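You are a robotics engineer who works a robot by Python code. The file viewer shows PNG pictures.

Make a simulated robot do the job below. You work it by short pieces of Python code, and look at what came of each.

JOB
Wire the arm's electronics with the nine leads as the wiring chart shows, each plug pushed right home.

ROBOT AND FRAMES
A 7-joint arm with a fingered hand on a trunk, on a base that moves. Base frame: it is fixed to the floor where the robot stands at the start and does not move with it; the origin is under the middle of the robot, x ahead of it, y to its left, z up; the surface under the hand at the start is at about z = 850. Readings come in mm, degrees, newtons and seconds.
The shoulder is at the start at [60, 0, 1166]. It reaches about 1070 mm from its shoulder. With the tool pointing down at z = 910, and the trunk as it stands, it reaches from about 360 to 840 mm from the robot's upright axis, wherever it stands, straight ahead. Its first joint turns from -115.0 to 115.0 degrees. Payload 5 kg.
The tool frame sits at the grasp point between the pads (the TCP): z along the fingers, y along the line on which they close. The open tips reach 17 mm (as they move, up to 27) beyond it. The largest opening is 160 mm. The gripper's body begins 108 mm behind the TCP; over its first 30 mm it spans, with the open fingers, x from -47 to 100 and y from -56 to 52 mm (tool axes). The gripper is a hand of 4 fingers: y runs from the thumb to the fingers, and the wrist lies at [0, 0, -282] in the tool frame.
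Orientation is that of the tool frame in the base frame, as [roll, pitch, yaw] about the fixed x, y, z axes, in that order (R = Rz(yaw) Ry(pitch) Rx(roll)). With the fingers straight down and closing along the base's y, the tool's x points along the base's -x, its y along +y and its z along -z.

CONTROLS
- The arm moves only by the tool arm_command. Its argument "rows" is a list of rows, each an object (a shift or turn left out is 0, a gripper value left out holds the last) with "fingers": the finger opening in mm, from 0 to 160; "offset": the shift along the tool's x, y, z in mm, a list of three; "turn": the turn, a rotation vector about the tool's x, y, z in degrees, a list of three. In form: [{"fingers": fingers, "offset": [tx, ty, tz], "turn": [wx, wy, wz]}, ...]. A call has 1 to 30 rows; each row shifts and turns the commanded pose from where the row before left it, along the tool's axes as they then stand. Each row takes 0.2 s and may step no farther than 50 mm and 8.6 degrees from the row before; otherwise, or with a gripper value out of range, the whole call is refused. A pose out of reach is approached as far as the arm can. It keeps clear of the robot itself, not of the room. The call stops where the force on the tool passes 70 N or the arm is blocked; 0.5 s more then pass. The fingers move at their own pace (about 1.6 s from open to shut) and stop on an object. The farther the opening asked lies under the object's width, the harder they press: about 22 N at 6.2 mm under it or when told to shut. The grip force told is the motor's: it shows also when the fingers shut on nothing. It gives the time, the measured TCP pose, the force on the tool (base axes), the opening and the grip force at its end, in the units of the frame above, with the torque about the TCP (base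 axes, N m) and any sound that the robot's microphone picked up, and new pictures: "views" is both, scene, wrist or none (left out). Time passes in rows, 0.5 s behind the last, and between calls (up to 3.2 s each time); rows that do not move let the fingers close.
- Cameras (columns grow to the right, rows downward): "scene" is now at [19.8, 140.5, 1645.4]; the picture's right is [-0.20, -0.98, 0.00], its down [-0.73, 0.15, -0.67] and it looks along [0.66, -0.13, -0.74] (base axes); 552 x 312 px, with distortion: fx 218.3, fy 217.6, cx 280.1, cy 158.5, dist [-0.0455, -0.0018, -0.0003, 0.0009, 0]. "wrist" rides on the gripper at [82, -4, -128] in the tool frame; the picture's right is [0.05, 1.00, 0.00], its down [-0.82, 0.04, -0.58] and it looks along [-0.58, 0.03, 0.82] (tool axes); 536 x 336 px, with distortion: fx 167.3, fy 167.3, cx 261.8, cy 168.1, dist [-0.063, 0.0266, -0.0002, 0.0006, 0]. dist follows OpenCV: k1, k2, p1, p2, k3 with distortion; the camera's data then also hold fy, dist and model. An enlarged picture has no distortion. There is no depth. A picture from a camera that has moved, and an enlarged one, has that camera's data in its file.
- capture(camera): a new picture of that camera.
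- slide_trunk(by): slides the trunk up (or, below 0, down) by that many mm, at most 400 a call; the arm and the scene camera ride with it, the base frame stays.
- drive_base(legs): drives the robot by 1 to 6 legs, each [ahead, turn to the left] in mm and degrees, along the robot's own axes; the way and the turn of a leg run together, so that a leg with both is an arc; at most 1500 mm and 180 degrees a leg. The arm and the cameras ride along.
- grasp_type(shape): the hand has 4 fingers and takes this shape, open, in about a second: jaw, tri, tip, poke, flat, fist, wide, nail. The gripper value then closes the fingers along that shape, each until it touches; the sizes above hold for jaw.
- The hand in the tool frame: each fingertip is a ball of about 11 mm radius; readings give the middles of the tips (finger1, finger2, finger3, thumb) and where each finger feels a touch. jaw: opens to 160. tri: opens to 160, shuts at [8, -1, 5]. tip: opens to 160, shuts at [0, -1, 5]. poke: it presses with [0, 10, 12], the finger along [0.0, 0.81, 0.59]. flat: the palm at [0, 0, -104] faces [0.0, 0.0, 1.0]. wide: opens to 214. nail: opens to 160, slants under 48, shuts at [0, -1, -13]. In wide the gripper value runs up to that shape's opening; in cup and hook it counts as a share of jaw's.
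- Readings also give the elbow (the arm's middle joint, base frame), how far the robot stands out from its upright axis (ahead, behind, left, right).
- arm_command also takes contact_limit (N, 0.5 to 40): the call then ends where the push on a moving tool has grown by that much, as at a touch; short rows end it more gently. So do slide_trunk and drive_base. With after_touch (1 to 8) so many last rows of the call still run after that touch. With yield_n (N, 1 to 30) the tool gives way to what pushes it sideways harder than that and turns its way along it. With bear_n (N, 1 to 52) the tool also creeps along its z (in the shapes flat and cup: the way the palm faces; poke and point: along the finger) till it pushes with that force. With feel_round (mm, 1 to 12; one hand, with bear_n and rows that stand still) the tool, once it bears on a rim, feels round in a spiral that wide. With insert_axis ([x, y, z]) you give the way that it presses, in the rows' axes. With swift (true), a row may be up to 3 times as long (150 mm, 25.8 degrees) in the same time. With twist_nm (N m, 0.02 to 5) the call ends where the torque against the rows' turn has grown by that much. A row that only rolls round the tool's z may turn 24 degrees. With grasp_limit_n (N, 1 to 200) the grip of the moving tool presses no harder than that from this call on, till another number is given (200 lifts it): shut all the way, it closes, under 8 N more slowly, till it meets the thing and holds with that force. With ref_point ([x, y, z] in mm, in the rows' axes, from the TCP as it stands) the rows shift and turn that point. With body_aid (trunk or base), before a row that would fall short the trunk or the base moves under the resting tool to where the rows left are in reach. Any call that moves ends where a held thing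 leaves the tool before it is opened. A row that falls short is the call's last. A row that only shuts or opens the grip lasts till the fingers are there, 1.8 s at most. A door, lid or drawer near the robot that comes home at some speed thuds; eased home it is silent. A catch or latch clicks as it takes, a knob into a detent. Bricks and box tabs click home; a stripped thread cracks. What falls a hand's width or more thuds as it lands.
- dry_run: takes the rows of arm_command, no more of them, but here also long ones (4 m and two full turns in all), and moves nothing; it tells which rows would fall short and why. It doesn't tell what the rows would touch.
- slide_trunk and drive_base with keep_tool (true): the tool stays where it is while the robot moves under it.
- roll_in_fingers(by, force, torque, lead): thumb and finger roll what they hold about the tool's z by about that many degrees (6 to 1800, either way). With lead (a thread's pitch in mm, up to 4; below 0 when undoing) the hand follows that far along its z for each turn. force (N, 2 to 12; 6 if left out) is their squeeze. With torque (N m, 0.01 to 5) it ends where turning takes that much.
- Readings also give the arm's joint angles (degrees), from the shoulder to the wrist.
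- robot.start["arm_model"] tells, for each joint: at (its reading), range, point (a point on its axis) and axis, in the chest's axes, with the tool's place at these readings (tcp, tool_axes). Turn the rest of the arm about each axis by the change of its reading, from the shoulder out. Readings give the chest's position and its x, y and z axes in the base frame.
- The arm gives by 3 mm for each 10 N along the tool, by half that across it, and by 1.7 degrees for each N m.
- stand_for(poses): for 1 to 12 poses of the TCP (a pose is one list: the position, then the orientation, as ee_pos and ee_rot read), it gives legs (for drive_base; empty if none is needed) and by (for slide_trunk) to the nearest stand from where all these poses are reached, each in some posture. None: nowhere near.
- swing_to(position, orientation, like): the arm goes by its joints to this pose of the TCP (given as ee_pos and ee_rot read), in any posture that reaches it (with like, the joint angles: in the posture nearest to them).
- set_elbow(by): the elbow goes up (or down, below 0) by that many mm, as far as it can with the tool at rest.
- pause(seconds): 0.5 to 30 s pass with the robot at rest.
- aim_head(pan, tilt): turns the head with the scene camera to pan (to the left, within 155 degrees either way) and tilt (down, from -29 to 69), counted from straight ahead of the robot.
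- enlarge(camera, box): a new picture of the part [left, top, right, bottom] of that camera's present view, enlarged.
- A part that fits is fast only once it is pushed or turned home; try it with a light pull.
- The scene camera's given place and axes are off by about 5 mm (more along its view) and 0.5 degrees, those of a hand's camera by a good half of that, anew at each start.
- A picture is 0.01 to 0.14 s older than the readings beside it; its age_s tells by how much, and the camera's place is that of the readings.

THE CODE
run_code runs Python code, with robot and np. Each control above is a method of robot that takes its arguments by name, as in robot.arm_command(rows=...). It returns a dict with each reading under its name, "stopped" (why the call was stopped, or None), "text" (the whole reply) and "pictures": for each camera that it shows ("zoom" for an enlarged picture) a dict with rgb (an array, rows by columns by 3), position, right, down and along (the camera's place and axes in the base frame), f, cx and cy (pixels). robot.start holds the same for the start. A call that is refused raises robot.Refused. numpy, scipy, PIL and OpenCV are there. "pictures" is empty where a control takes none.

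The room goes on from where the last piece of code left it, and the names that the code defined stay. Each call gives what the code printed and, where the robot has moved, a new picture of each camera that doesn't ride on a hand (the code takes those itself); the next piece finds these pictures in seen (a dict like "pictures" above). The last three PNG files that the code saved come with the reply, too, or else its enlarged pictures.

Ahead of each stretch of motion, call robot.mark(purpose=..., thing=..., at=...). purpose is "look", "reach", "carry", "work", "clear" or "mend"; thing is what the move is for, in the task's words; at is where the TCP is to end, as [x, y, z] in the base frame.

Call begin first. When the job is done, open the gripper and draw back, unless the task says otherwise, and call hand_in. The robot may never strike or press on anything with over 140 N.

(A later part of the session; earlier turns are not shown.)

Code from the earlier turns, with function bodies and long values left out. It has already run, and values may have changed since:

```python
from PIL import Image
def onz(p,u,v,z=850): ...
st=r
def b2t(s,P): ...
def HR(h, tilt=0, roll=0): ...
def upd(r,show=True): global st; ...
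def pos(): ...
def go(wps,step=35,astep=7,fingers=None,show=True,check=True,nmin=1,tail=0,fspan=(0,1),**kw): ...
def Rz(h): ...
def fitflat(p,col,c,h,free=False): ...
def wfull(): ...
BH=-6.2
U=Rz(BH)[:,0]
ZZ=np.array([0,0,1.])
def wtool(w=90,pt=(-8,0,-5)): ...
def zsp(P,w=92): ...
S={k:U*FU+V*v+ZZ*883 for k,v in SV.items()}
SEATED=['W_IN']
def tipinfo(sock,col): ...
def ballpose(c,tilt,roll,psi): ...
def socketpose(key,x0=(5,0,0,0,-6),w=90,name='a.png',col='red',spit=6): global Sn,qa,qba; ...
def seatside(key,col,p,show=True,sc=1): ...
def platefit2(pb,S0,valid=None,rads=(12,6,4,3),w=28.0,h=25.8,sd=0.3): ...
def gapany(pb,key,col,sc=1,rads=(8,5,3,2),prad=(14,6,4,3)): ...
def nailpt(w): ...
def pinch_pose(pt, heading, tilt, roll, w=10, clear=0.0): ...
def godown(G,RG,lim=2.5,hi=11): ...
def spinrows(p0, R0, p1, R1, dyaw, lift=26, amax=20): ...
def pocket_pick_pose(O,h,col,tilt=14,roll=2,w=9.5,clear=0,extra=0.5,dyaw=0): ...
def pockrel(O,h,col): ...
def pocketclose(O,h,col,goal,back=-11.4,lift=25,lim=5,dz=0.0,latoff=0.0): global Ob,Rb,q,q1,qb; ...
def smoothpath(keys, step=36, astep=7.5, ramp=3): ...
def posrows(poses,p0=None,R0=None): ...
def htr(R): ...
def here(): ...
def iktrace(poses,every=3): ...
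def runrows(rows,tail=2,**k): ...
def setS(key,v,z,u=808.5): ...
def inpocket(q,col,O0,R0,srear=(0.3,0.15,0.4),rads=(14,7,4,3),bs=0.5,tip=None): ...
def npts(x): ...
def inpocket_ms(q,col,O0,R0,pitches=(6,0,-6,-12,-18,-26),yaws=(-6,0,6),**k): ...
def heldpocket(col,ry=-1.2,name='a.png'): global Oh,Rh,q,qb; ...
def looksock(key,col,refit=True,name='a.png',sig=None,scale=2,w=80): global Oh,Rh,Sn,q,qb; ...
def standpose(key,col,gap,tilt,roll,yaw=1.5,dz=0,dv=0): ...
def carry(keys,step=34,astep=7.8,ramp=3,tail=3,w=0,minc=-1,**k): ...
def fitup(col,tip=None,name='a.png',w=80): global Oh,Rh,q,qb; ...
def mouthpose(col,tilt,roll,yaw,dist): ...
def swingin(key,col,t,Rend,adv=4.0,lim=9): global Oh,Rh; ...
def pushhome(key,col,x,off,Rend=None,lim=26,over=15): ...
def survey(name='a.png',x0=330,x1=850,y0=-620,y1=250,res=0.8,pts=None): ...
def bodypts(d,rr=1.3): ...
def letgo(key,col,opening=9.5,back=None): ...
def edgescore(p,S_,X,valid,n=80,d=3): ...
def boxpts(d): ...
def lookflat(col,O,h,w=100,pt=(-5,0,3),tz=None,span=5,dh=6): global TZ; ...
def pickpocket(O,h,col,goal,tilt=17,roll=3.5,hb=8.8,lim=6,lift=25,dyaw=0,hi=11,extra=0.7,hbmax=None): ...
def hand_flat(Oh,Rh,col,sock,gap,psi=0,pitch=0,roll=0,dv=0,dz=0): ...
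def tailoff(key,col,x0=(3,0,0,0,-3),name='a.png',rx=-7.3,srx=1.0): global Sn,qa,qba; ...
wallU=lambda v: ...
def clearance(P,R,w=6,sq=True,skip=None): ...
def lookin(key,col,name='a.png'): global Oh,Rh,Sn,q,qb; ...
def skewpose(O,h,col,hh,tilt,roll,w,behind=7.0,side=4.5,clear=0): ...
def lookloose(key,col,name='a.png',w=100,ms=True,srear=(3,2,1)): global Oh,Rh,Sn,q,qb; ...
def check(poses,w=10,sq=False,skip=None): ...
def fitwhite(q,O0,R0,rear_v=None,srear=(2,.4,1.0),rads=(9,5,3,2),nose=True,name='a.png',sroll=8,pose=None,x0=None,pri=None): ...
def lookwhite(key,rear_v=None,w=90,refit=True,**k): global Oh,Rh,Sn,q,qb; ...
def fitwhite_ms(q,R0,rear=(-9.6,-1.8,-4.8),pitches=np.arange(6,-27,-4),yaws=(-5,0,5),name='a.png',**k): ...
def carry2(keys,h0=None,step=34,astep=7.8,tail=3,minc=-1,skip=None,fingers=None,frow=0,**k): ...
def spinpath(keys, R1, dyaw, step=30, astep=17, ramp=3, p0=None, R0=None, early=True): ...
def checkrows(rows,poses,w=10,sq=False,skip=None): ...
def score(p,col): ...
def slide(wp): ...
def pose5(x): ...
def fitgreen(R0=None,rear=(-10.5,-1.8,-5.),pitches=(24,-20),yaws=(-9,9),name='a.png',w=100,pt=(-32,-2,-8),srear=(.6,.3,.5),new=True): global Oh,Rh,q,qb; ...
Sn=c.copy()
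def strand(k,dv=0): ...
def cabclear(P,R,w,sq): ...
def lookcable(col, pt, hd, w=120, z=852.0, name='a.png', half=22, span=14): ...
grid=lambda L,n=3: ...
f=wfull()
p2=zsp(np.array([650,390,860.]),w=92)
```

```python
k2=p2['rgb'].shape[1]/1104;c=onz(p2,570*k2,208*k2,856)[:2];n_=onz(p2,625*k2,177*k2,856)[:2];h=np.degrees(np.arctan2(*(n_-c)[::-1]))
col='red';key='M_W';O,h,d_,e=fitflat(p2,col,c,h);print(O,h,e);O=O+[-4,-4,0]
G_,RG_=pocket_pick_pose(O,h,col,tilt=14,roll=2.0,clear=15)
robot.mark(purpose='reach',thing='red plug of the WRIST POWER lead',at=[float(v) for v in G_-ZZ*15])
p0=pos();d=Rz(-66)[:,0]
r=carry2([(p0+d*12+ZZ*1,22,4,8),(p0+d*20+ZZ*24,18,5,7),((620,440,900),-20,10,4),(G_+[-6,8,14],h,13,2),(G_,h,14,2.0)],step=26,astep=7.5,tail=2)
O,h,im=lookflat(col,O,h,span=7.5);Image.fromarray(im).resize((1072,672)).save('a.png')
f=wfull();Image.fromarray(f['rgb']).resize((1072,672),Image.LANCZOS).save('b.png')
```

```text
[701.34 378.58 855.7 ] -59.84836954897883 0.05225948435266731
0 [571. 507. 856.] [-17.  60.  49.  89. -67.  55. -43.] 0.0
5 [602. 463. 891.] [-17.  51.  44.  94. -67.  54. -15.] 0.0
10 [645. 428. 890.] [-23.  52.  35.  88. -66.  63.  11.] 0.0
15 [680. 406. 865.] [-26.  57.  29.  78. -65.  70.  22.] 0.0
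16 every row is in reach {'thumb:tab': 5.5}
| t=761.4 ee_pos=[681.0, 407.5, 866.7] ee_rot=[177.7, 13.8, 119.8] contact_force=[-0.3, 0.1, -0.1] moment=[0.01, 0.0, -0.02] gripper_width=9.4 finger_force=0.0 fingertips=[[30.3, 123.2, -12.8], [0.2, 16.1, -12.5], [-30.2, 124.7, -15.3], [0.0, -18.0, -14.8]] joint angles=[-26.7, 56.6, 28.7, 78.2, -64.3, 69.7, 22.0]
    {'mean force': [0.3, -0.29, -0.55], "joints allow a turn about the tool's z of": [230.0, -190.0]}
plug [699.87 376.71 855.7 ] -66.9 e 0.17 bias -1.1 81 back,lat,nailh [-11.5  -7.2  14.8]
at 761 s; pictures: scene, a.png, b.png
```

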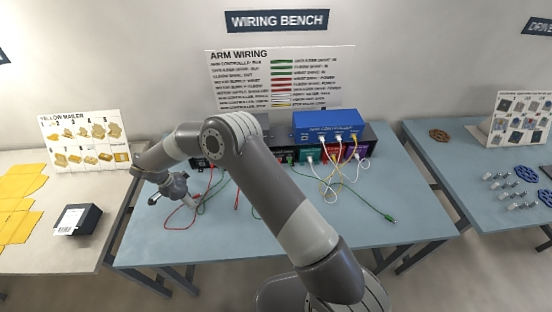

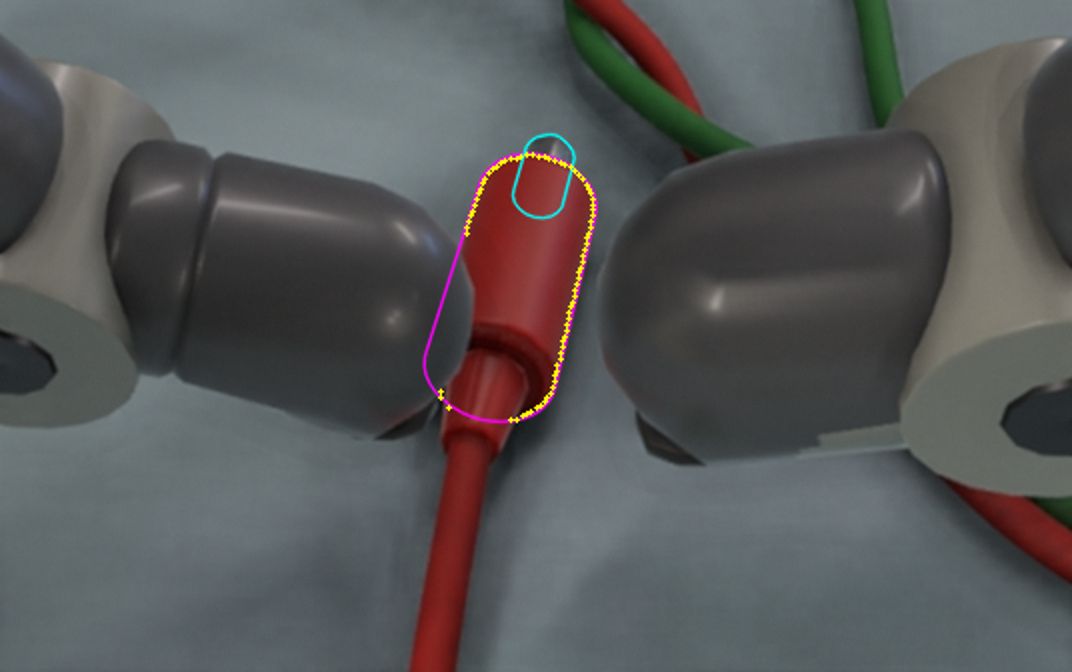

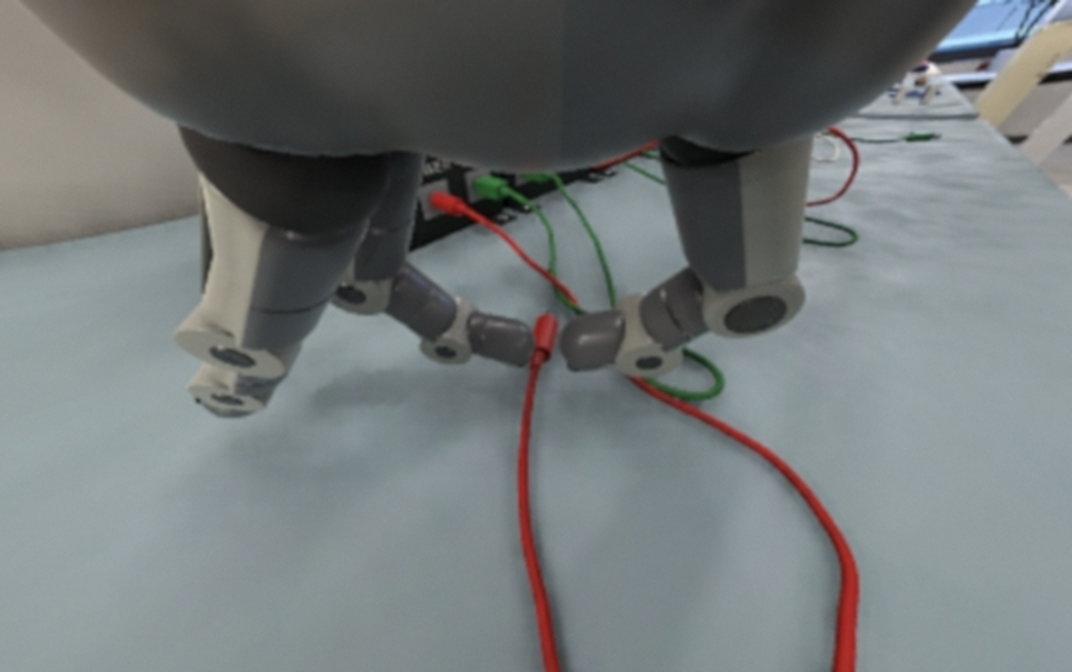

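```python
G_,RG_=pocket_pick_pose(O,h,col,tilt=14,roll=2.3);print(clearance(G_,RG_,9.5,False))
pickpocket(O,h,col,key,tilt=14,roll=2.3,hb=7,hbmax=9,lim=5)
```

```text
{'fin:tab': 2.4, 'thumb:tab': 0.8, 'F+:tab': 1.7, 'F+n:tab': 5.6}
| t=764.3 ee_pos=[688.7, 409.7, 849.9] ee_rot=[177.6, 14.4, 112.7] contact_force=[-0.7, 0.0, -0.5] moment=[0.0, 0.01, 0.0] gripper_width=9.8 finger_force=0.0 fingertips=[[30.3, 123.2, -12.8], [0.2, 16.1, -12.5], [-30.2, 124.7, -15.3], [0.0, -18.0, -14.8]] joint angles=[-27.8, 60.1, 28.1, 73.7, -65.1, 72.6, 26.7]
    {'stopped': "stopped in row 5: the force on the tool changed by as much as was asked; the commanded pose now lies on the row's line, as far along as the tool got", 'touch': [None, None, None, [8.2, -8.8, -3.0]], "joints allow a turn about the tool's z of": [220.0, -200.0], 'stopped in row 5': "the force on the tool changed by as much as was asked; the commanded pose now lies on the row's line, as far along as the tool got"}
[None, None, None, array([677.2, 414.2, 850.4])]
plug [700.71 375.94 856.25] -67.0 e 0.14 bias -1.1 91 back,lat,nailh [-10.3  -0.1  -0.8]
rel [-10.3  -0.1   6.7] hb now 6.0 touch z 850.5 nail z 849.2
| t=765.4 ee_pos=[686.5, 409.7, 851.3] ee_rot=[177.6, 14.4, 112.7] contact_force=[0.6, 0.4, 0.4] moment=[0.07, -0.06, 0.03] gripper_width=0.0 finger_force=3.1 fingertips=[[28.9, 121.0, -11.1], [-0.2, 9.1, -11.2], [-30.4, 123.2, -14.2], [-0.4, -11.6, -12.4]] joint angles=[-27.8, 60.0, 28.1, 73.9, -65.1, 72.6, 26.8]
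    {'touch': [[32.2, 120.1, -1.8], [-5.1, 2.2, -4.2], None, [-6.0, -2.5, -4.6]], "joints allow a turn about the tool's z of": [220.0, -200.0]}
| t=766.9 ee_pos=[686.4, 410.3, 877.0] ee_rot=[177.7, 14.1, 112.2] contact_force=[-0.6, 0.8, 0.0] moment=[-0.02, 0.01, 0.01] gripper_width=0.0 finger_force=4.8 fingertips=[[30.3, 103.0, -0.2], [-0.2, 9.1, -11.2], [-29.3, 105.6, 0.1], [-0.7, -11.6, -14.0]] joint angles=[-27.5, 57.8, 28.4, 73.8, -64.0, 74.8, 24.9]
    {'touch': [None, [-4.8, 1.3, -4.5], None, [-4.6, -2.9, -5.1]], "joints allow a turn about the tool's z of": [220.0, -200.0]}
bench rear [-8.5 -1.2 -4.3] held rear [-9.1 -1.2 -4.5] [ 0.5 -0.   0.4 -0.  -1.6  3.7] 0.23 -1.0 47 level tilt 13.1
at 767 s; pictures: scene, b.png, a.png
```

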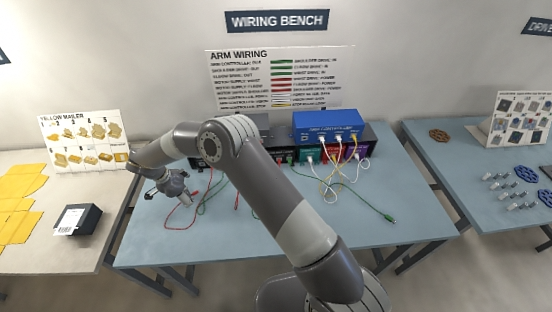

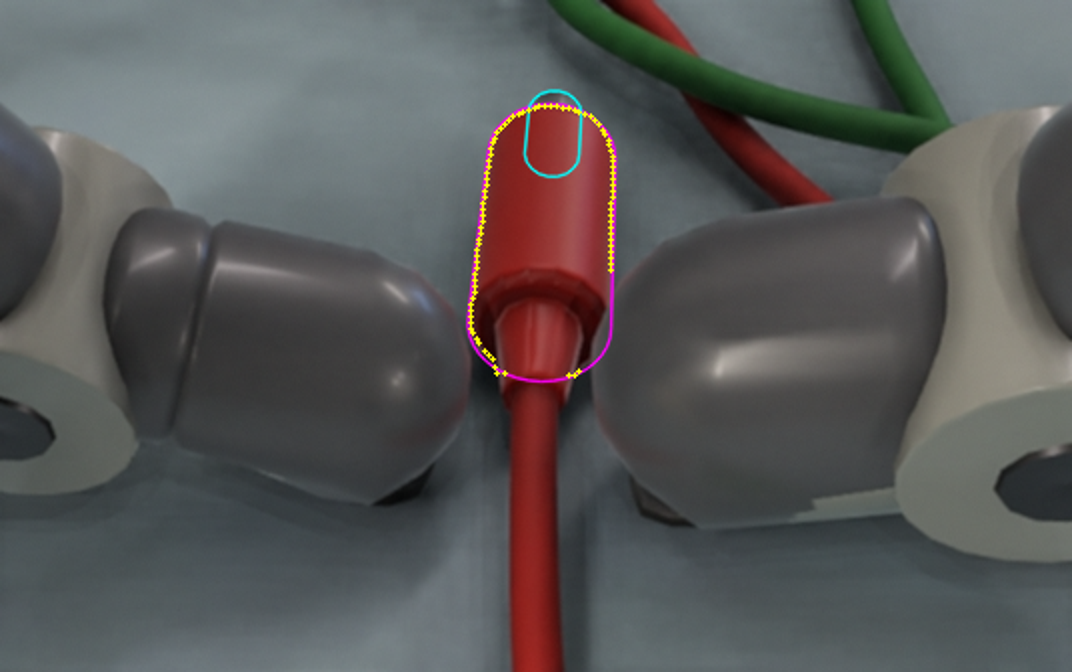

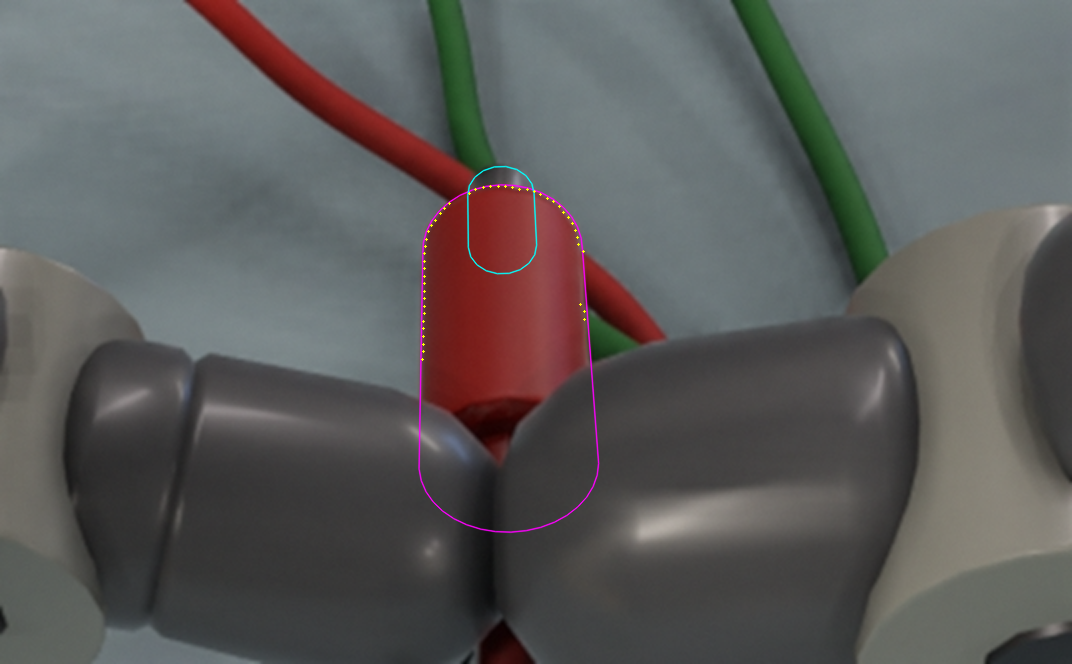

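```python
S['M_W'][2]=1009.6
Pst,Rst=standpose(key,col,17,8,2.3,dz=-7)
p0=pos()
r=carry2([(p0+[-4,-8,45],-58,13,3),((690,330,985),-25,10,3),(Pst-U*55+ZZ*8,BH+0.5,8,2.3),(Pst,BH+1.5,8,2.3)],step=30,astep=6.5,tail=3)
t=looksock(key,col);fitup(col);t=tipinfo(Sn,col)
f=wfull();Image.fromarray(f['rgb']).resize((1072,672),Image.LANCZOS).save('b.png')
for tl,ya in [(2,1),(2,3.5),(2,5)]:
    P_,R_=mouthpose(col,tl,2.3,ya,3);print(tl,ya,P_.round(1),clearance(P_,R_,0,'now'))
```

```text
0 [686. 409. 884.] [-27.  57.  29.  75. -64.  74.  24.] 0.0
5 [687. 363. 956.] [-15.  44.  37.  90. -62.  66.   1.] 0.0
10 [ 717.  265. 1002.] [  7.  39.  47.  97. -57.  62. -41.] 0.0
14 [ 777.  238. 1000.] [  8.  44.  46.  87. -58.  67. -55.] 0.0
15 every row is in reach {}
| t=770.6 ee_pos=[777.5, 237.7, 999.3] ee_rot=[177.8, 8.1, 175.3] contact_force=[0.2, -0.5, -0.9] moment=[-0.02, -0.02, 0.01] gripper_width=0.0 finger_force=4.9 fingertips=[[30.0, 101.4, 1.9], [-0.2, 9.1, -11.2], [-30.1, 99.8, 2.3], [-0.7, -11.6, -14.0]] joint angles=[8.8, 44.8, 47.0, 86.8, -59.2, 67.1, -55.4]
    {'mean force': [0.01, -0.1, -0.34], 'touch': [None, [-3.8, 1.5, -5.1], None, [-5.0, -3.2, -5.3]], "joints allow a turn about the tool's z of": [330.0, -120.0]}
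in-hand change [-0.  -0.1 -0.1 -0.  -2.4 -1. ] e 0.34 bias 0.2 56 level tilt 10.7
socket [ 807.8  324.1 1010. ] 61 0.07
tip u,v,z [-14.3  -2.8  -5.9] yaw,pitch,roll [ 4.5  2.5 -0. ] F [ 0.3 -0.5 -0.9]
rear [-7.9 -1.8 -4.6] [-0.   0.  -0.9  0.  16.5  3.9] 0.29 -0.1 55 level tilt 8.6
tip u,v,z [-15.4  -2.7  -4.5] yaw,pitch,roll [5.6 0.3 0.8] F [ 0.3 -0.5 -0.9]
2 1 [ 791.6  238.8 1009.2] {}
2 3.5 [ 791.5  236.9 1009.2] {}
2 5 [ 791.4  235.7 1009.2] {}
at 771 s; pictures: scene, a.png, b.png
```

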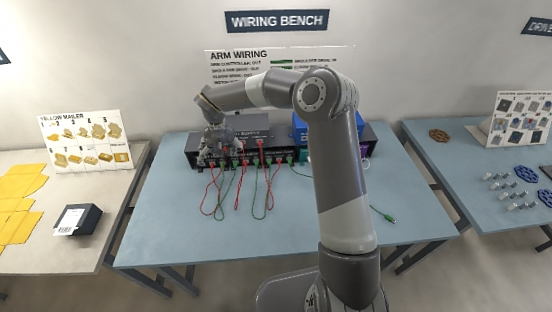

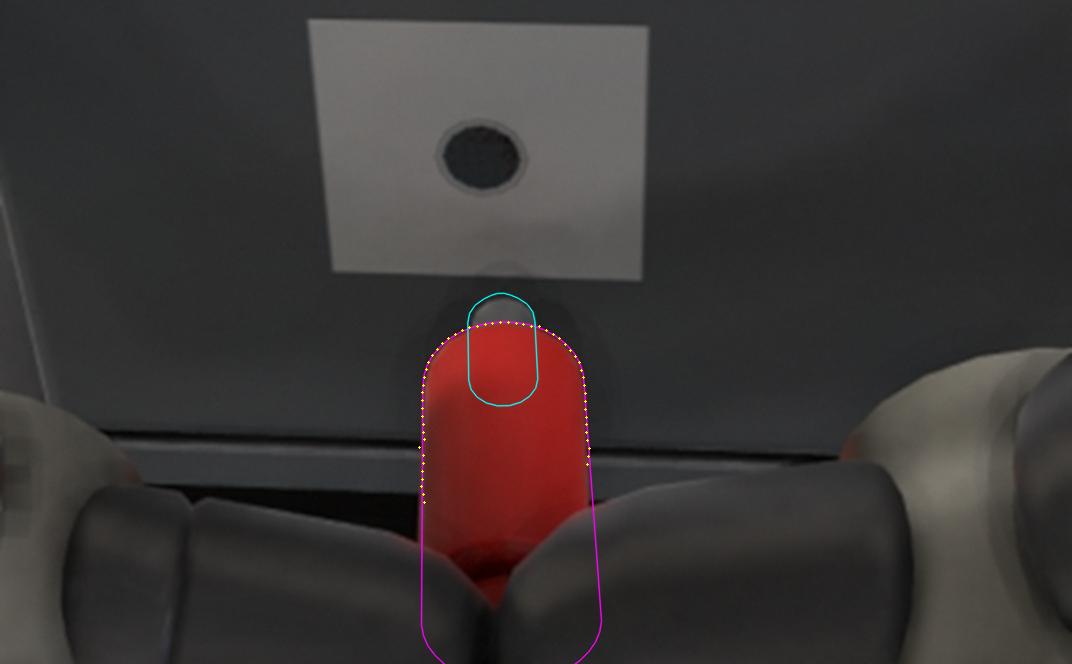

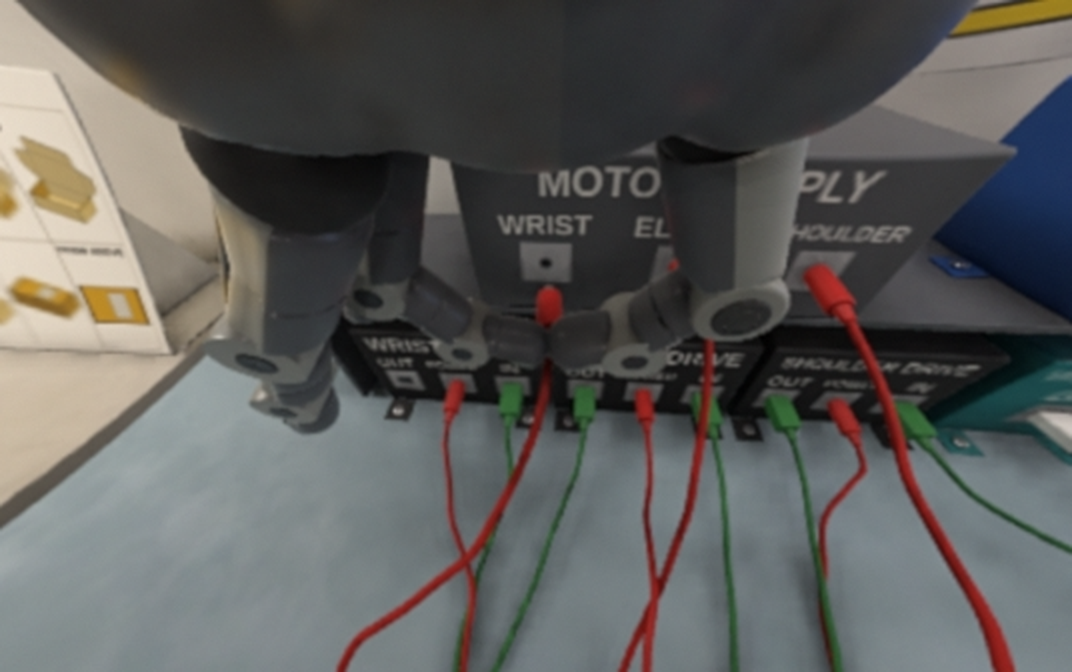

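```python
P_,R_=mouthpose(col,9.5,2.3,-2.0,3);print(clearance(P_,R_,0,'now'),clearance(P_+U*13,R_,0,'now'))
robot.mark(purpose='work',thing='red plug into MOTOR SUPPLY WRIST',at=[float(v) for v in P_+U*13])
r=go([(P_-U*4,R_),(P_,R_)],step=4,astep=2.5,tail=1,contact_limit=4,check=False)
t=lookin(key,col)
```

```text
{} {}
| t=772.0 ee_pos=[791.0, 241.7, 1002.4] ee_rot=[177.6, 9.1, 171.3] contact_force=[-0.4, 1.0, -0.4] moment=[0.0, 0.02, -0.03] gripper_width=0.0 finger_force=5.1 fingertips=[[30.0, 101.4, 1.9], [-0.2, 9.1, -11.2], [-30.1, 99.8, 2.3], [-0.7, -11.6, -14.0]] joint angles=[7.0, 45.4, 45.4, 84.5, -59.6, 67.3, -51.7]
    {'touch': [None, [-3.9, 1.5, -6.5], None, [-4.8, -2.5, -5.2]], "joints allow a turn about the tool's z of": [330.0, -120.0]}
[ 0.3  0.1  0.2 -0.   0.9 -0.6] 0.36 -0.3 55 rear tool [-8.2 -1.7 -4.8]
[ 806.9  324.5 1010.9] 61 rear [ 767.9  323.1 1009.3]
tip u,v,z [-2.  -0.7 -1.5] yaw,pitch,roll [ 1.  -0.1  1. ] F [-0.5  1.  -0.4]
at 772 s; pictures: scene, a.png, b.png
```

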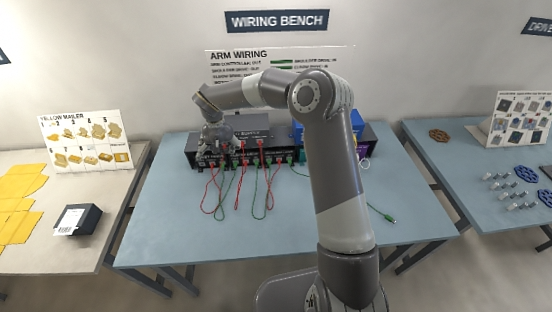

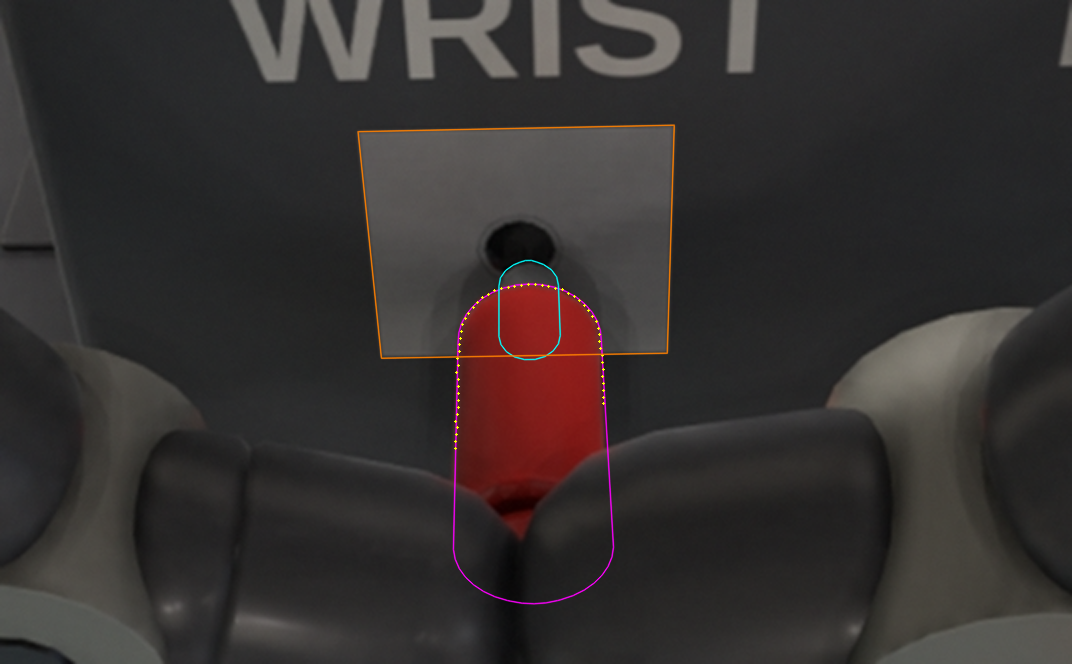

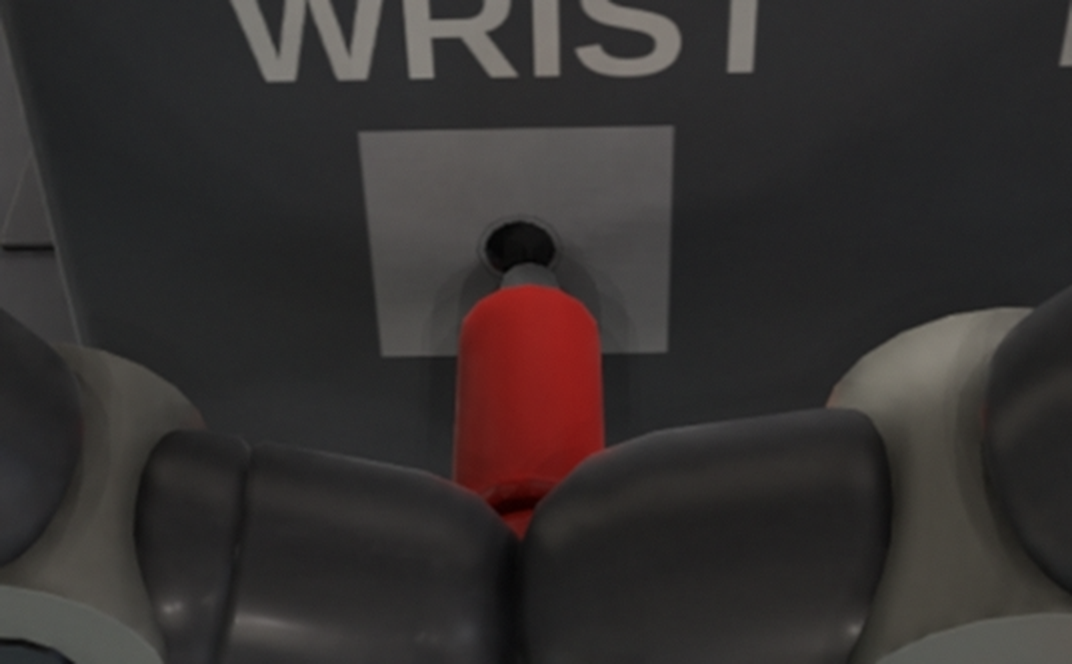

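```python
t=swingin(key,col,t,HR(BH-1.5,9.5,2.3))
x,off=tailoff(key,col,x0=(4,0,0,0,0),rx=-8.5,srx=1.2)
```

```text
| t=773.8 ee_pos=[796.0, 242.9, 1004.9] ee_rot=[177.6, 9.2, 171.8] contact_force=[-6.7, 1.2, -0.5] moment=[-0.01, -0.03, -0.02] gripper_width=0.0 finger_force=4.8 fingertips=[[30.0, 101.4, 1.9], [-0.2, 9.1, -11.2], [-30.1, 99.8, 2.3], [-0.7, -11.6, -14.0]] joint angles=[6.7, 45.8, 45.3, 83.0, -59.6, 68.2, -53.3]
    {'mean force': [-6.68, 0.8, -0.26], 'touch': [None, [-4.1, 0.8, -4.9], None, [-5.4, -2.3, -3.4]], "joints allow a turn about the tool's z of": [330.0, -120.0]}
[ 0.2 -0.1  0.   0.   3.1 -1.1] 0.25 -0.4 55 rear tool [-8.4 -1.7 -4.8]
[ 806.5  324.7 1010.4] 61 rear [ 772.1  325.3 1012.5]
tip u,v,z [ 2.6 -0.   0.9] yaw,pitch,roll [-1.  2.  0.] F [-6.8  0.5 -0.5]
socket [ 806.5  324.7 1010.3] 61 0.07
depth,v,z,yaw,pitch,roll [ 3.9  0.   0.  -1.1  2.1  0. ] 0.17 55 rear tool [-9.6 -1.6 -3.6] tail off [-33.    0.7   1.2] balls [-43.7   0.3   8.6]
at 774 s; pictures: scene, b.png, a.png
```

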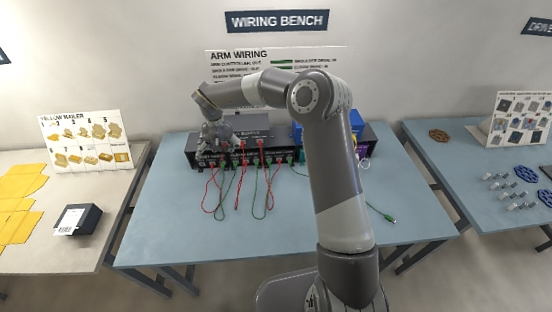

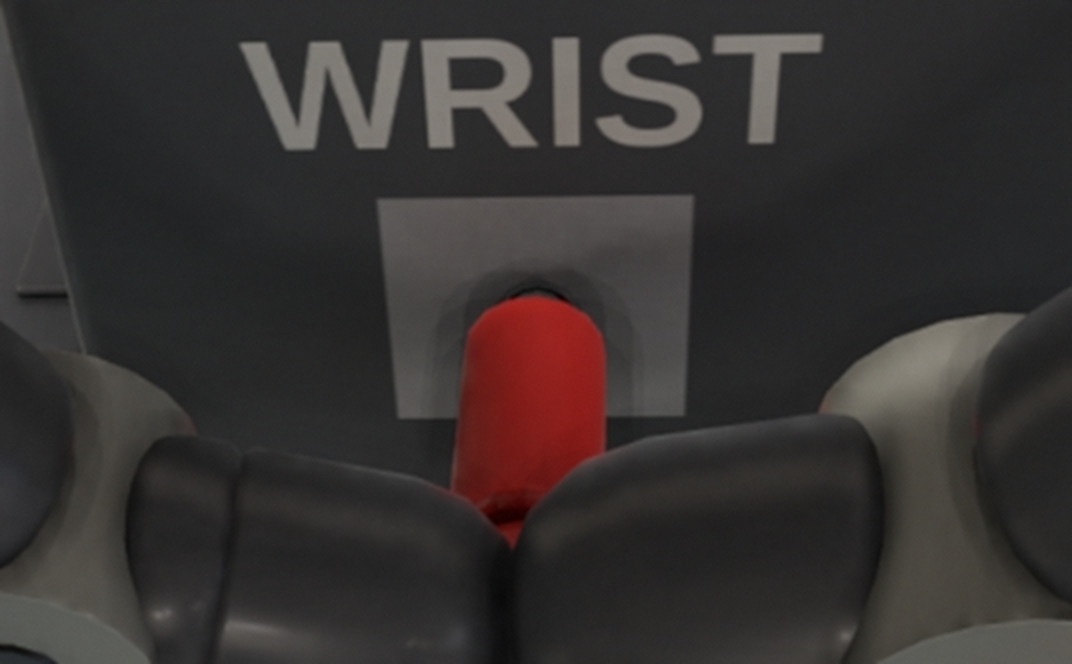

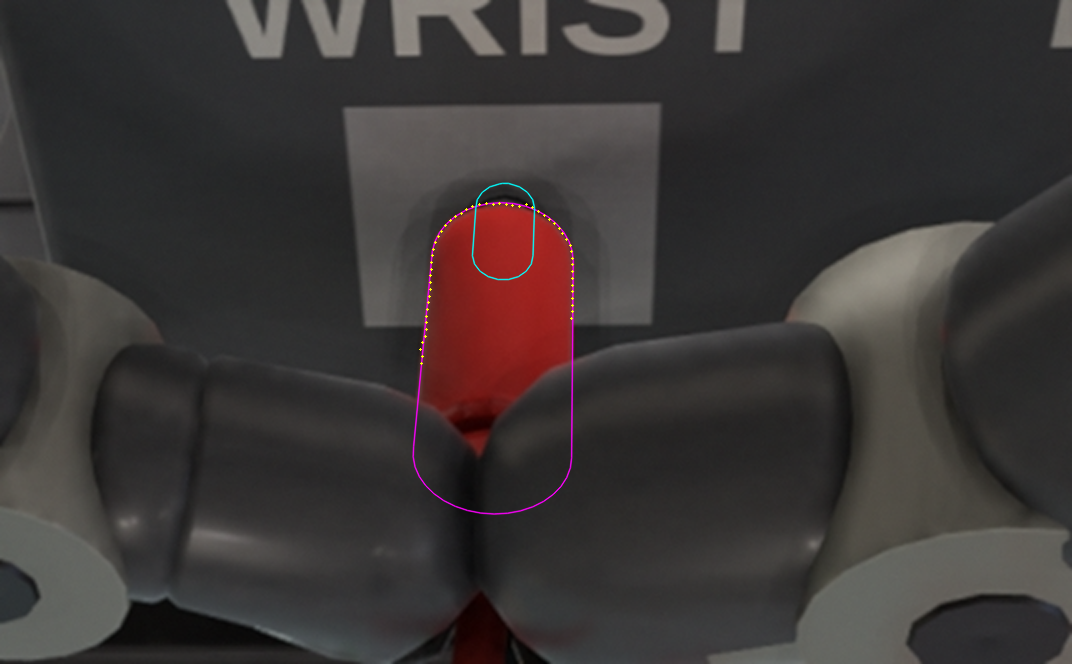

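```python
hd_=pushhome(key,col,x,np.array([0,0.7,1.4]),HR(BH+0.5,9.5,2.3),lim=20,over=17);print(hd_)
```

```text
| t=777.5 ee_pos=[805.5, 242.4, 1002.3] ee_rot=[177.6, 9.0, 173.5] contact_force=[-6.2, -0.2, -0.6] moment=[0.01, 0.01, -0.04] gripper_width=0.0 finger_force=5.4 fingertips=[[30.0, 101.4, 1.9], [-0.2, 9.1, -11.2], [-30.1, 99.8, 2.3], [0.2, -12.7, -12.8]] joint angles=[6.2, 47.1, 44.9, 81.1, -59.5, 68.7, -56.2]
    {'stopped': "stopped in row 16: the force on the tool changed by as much as was asked; the commanded pose now lies on the row's line, as far along as the tool got", 'touch': [None, [-3.2, 1.2, -3.7], None, [-3.5, -5.1, -3.9]], "joints allow a turn about the tool's z of": [330.0, -120.0], 'heard': 'snap', 'stopped in row 16': "the force on the tool changed by as much as was asked; the commanded pose now lies on the row's line, as far along as the tool got"}
socket [ 807.3  323.7 1009.7] 61 0.08
seat: gap 1.1 yaw -0.6 pitch -0.1 dv 0.0 roll 0.1 e 0.18 56
[None, array([ 777. ,  327.9, 1006.5]), None, array([ 777.3,  321.6, 1006.4])] balls [-34.5   0.6   5. ]
snap
at 777 s; pictures: scene, b.png
```

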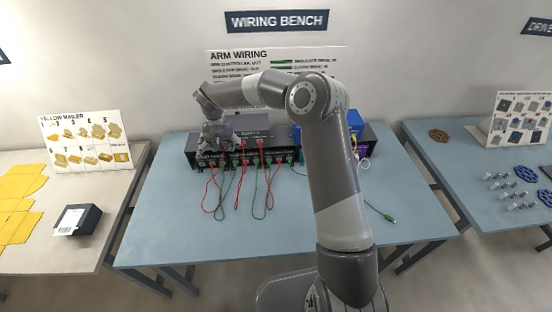

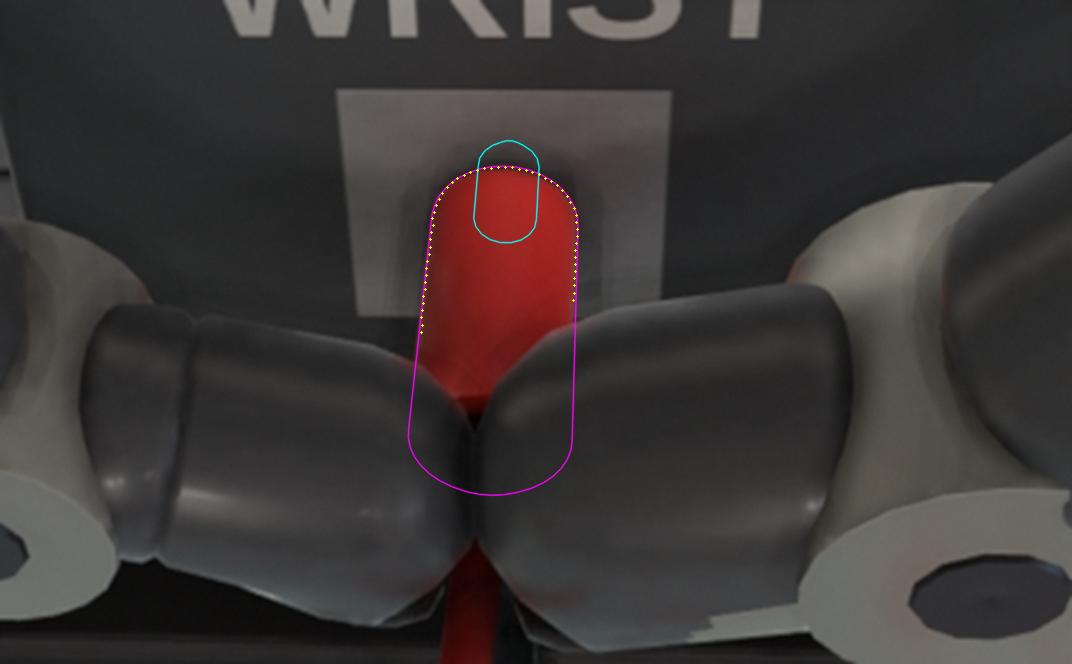

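```python
letgo(key,col,back=4.8);SEATED.append('M_W')
def gapgrid(L,name,w=44):
    raws=[]
    for k,c_ in L:
        qa,qba=wtool(w=w,pt=tuple(b2t(st,S[k]-U*10)));raws.append(qba['rgb'])
        try: gapany(qba,k,c_,prad=(25,8,4,3),rads=(14,8,5,3))
        except Exception as e: print(k,e)
    Image.fromarray(grid(raws)).save(name)
gapgrid([('M_W','red'),('M_S','red'),('W_PWR','red'),('W_IN','green'),('E_OUT','green'),('E_PWR','red'),('E_IN','green'),('S_OUT','green'),('S_PWR','red')],'a.png')
p2=zsp(np.array([425,-380,856.]),w=50);Image.fromarray(p2['rgb']).resize((1104,624),Image.LANCZOS).save('b.png')
p3=zsp(np.array([650,50,900.]),w=220);Image.fromarray(p3['rgb']).resize((1104,624),Image.LANCZOS).save('c.png')
```

```text
pull 1.9 N None
M_W plate [ 807.8  323.9 1009.4] 61 gap 1.0 yaw 1.2 pitch -0.4 dv -0.1 0.29 91
M_S plate [ 807.1  175.6 1009.4] 47 gap 1.0 yaw -1.1 pitch -1.6 dv 0.2 0.26 92
W_PWR plate [808.8 403.1 885.6] 61 gap 0.9 yaw 2.3 pitch 0.2 dv -0.0 0.41 109
W_IN plate [808.8 355.6 885.3] 61 gap 1.1 yaw 2.3 pitch 0.6 dv -0.1 0.6 111
E_OUT plate [808.8 295.2 884.7] 61 gap 0.5 yaw -1.1 pitch 0.7 dv 0.1 0.73 108
E_PWR plate [808.1 247.7 885.5] 61 gap -0.0 yaw -0.7 pitch 0.5 dv 0.1 0.44 110
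E_IN plate [808.3 199.9 884.8] 42 gap 1.0 yaw 1.6 pitch -0.1 dv -0.2 0.46 77
S_OUT plate [808.2 139.  884.4] 55 gap 0.4 yaw -1.2 pitch 0.2 dv 0.1 0.62 111
S_PWR plate [807.   92.7 885.9] 57 gap 1.0 yaw -3.7 pitch 0.1 dv 0.1 0.42 108
at 779 s; pictures: scene, a.png, b.png, c.png
```

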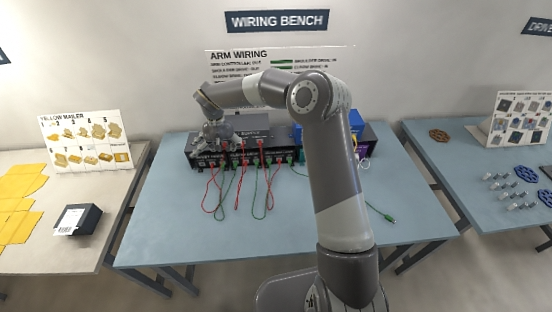

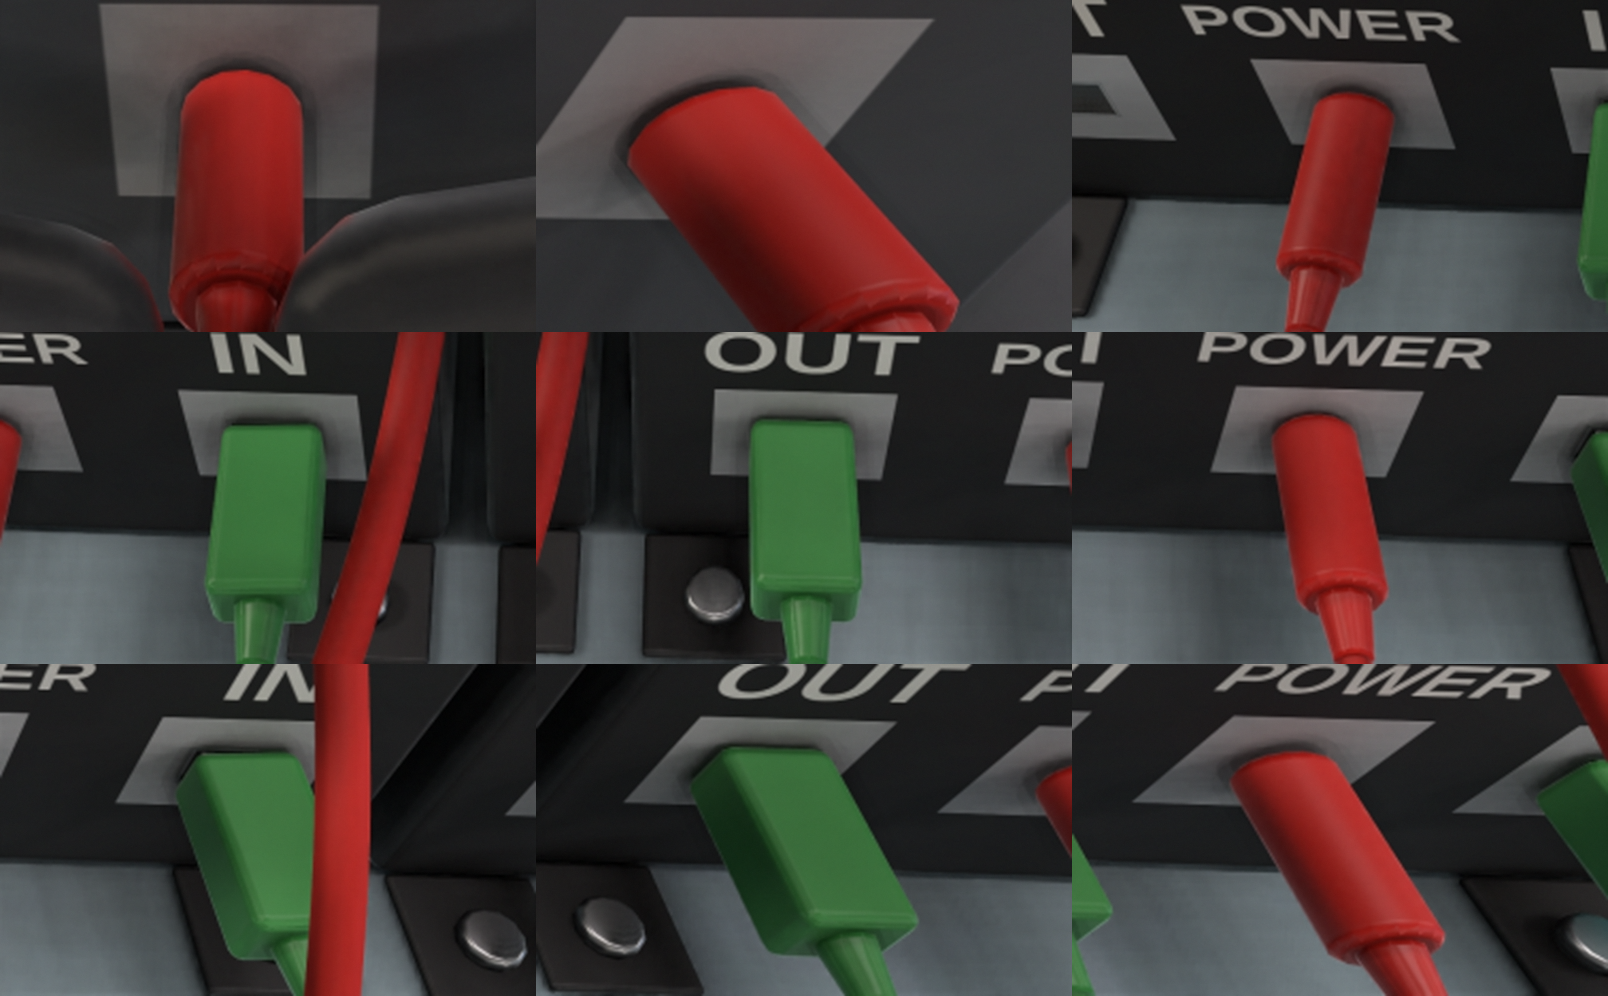

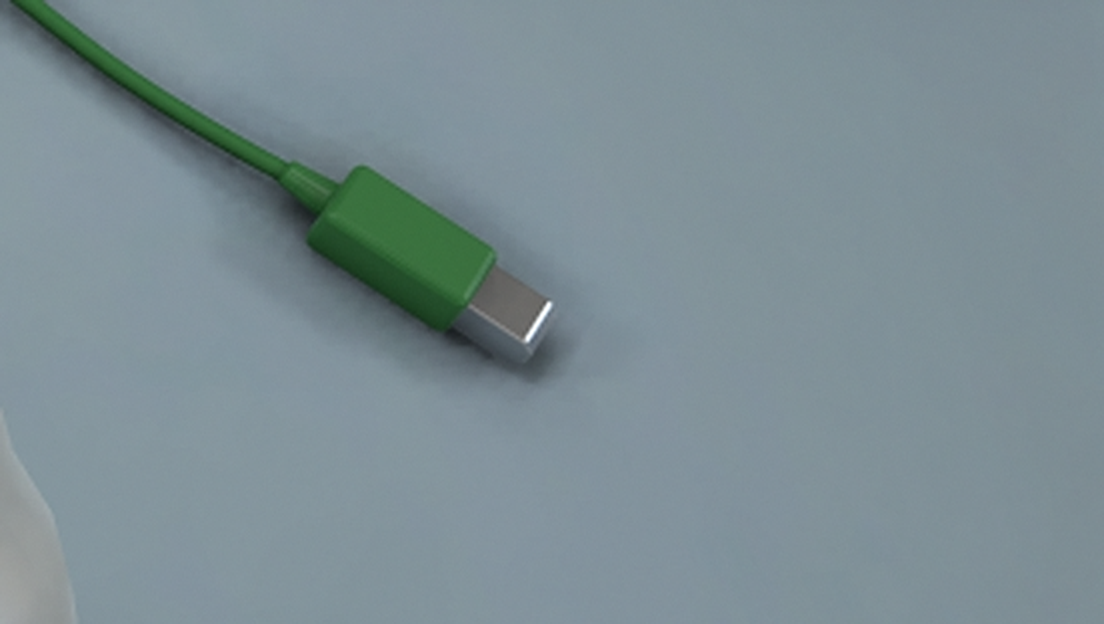

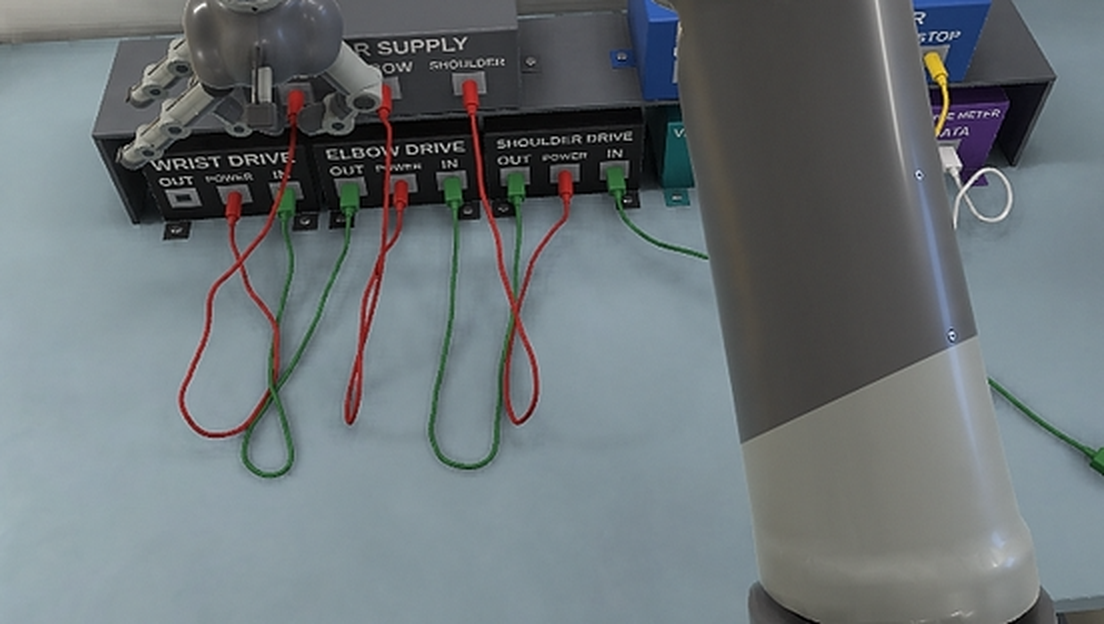

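```python
k2=p2['rgb'].shape[1]/1104;c=onz(p2,405*k2,245*k2,856)[:2];n_=onz(p2,535*k2,330*k2,856)[:2];h=np.degrees(np.arctan2(*(n_-c)[::-1]))
col='green';key='BUS';O,h,d_,e=fitflat(p2,col,c,h);print(O,h,e);O=O+[-4,-3,0]
G_,RG_=pocket_pick_pose(O,h,col,tilt=10,roll=6.5,clear=15)
robot.mark(purpose='reach',thing='green plug of the SHOULDER IN lead',at=[float(v) for v in G_-ZZ*15])
p0=pos()
r=carry2([(p0-U*14+ZZ*24,BH+0.5,9,2.3),((720,200,1060),-15,7,3),((590,-40,1040),-70,5,4),((500,-290,970),-130,8,6),(G_+[4,4,28],h,10,6.5),(G_,h,10,6.5)],step=44,astep=8.2,tail=2,skip='M_W')
O,h,im=lookflat(col,O,h,span=6.25);Image.fromarray(im).resize((1072,672)).save('a.png')
f=wfull();Image.fromarray(f['rgb']).resize((1072,672),Image.LANCZOS).save('b.png')
```

```text
[ 430.59 -368.78  855.4 ] -144.76040154416626 0.07522380889915745
0 [ 797.  241. 1012.] [  7.  45.  45.  83. -59.  69. -56.] 0.0
5 [ 682.  129. 1053.] [ 26.  24.  51. 108. -44.  61. -38.] 0.0
10 [ 595.  -41. 1034.] [ 46.   8.  45. 126. -27.  50. -23.] 0.0
15 [ 530. -205.  993.] [ 54.  10.  31. 131. -31.  42.   1.] 0.0
20 [ 464. -345.  895.] [ 53.  27.  12. 126. -44.  33.  34.] 0.0
22 [ 457. -353.  866.] [ 52.  31.   9. 125. -46.  29.  39.] 0.0
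23 every row is in reach {}
| t=784.6 ee_pos=[458.8, -353.0, 862.0] ee_rot=[173.3, 9.8, 34.3] contact_force=[0.3, 0.1, -0.7] moment=[-0.01, 0.01, 0.0] gripper_width=9.0 finger_force=0.0 fingertips=[[29.7, 122.8, -12.6], [0.0, 15.4, -11.5], [-30.9, 125.1, -15.5], [0.2, -18.4, -13.4]] joint angles=[50.0, 30.9, 6.6, 125.0, -44.6, 27.8, 38.1]
    {'mean force': [-0.23, 0.01, -0.31], "joints allow a turn about the tool's z of": [240.0, -220.0]}
plug [ 424.71 -373.74  855.4 ] -144.7 e 0.13 bias 0.0 53 back,lat,nailh [-14.6   0.6  11.2]
at 785 s; pictures: scene, a.png, b.png
```

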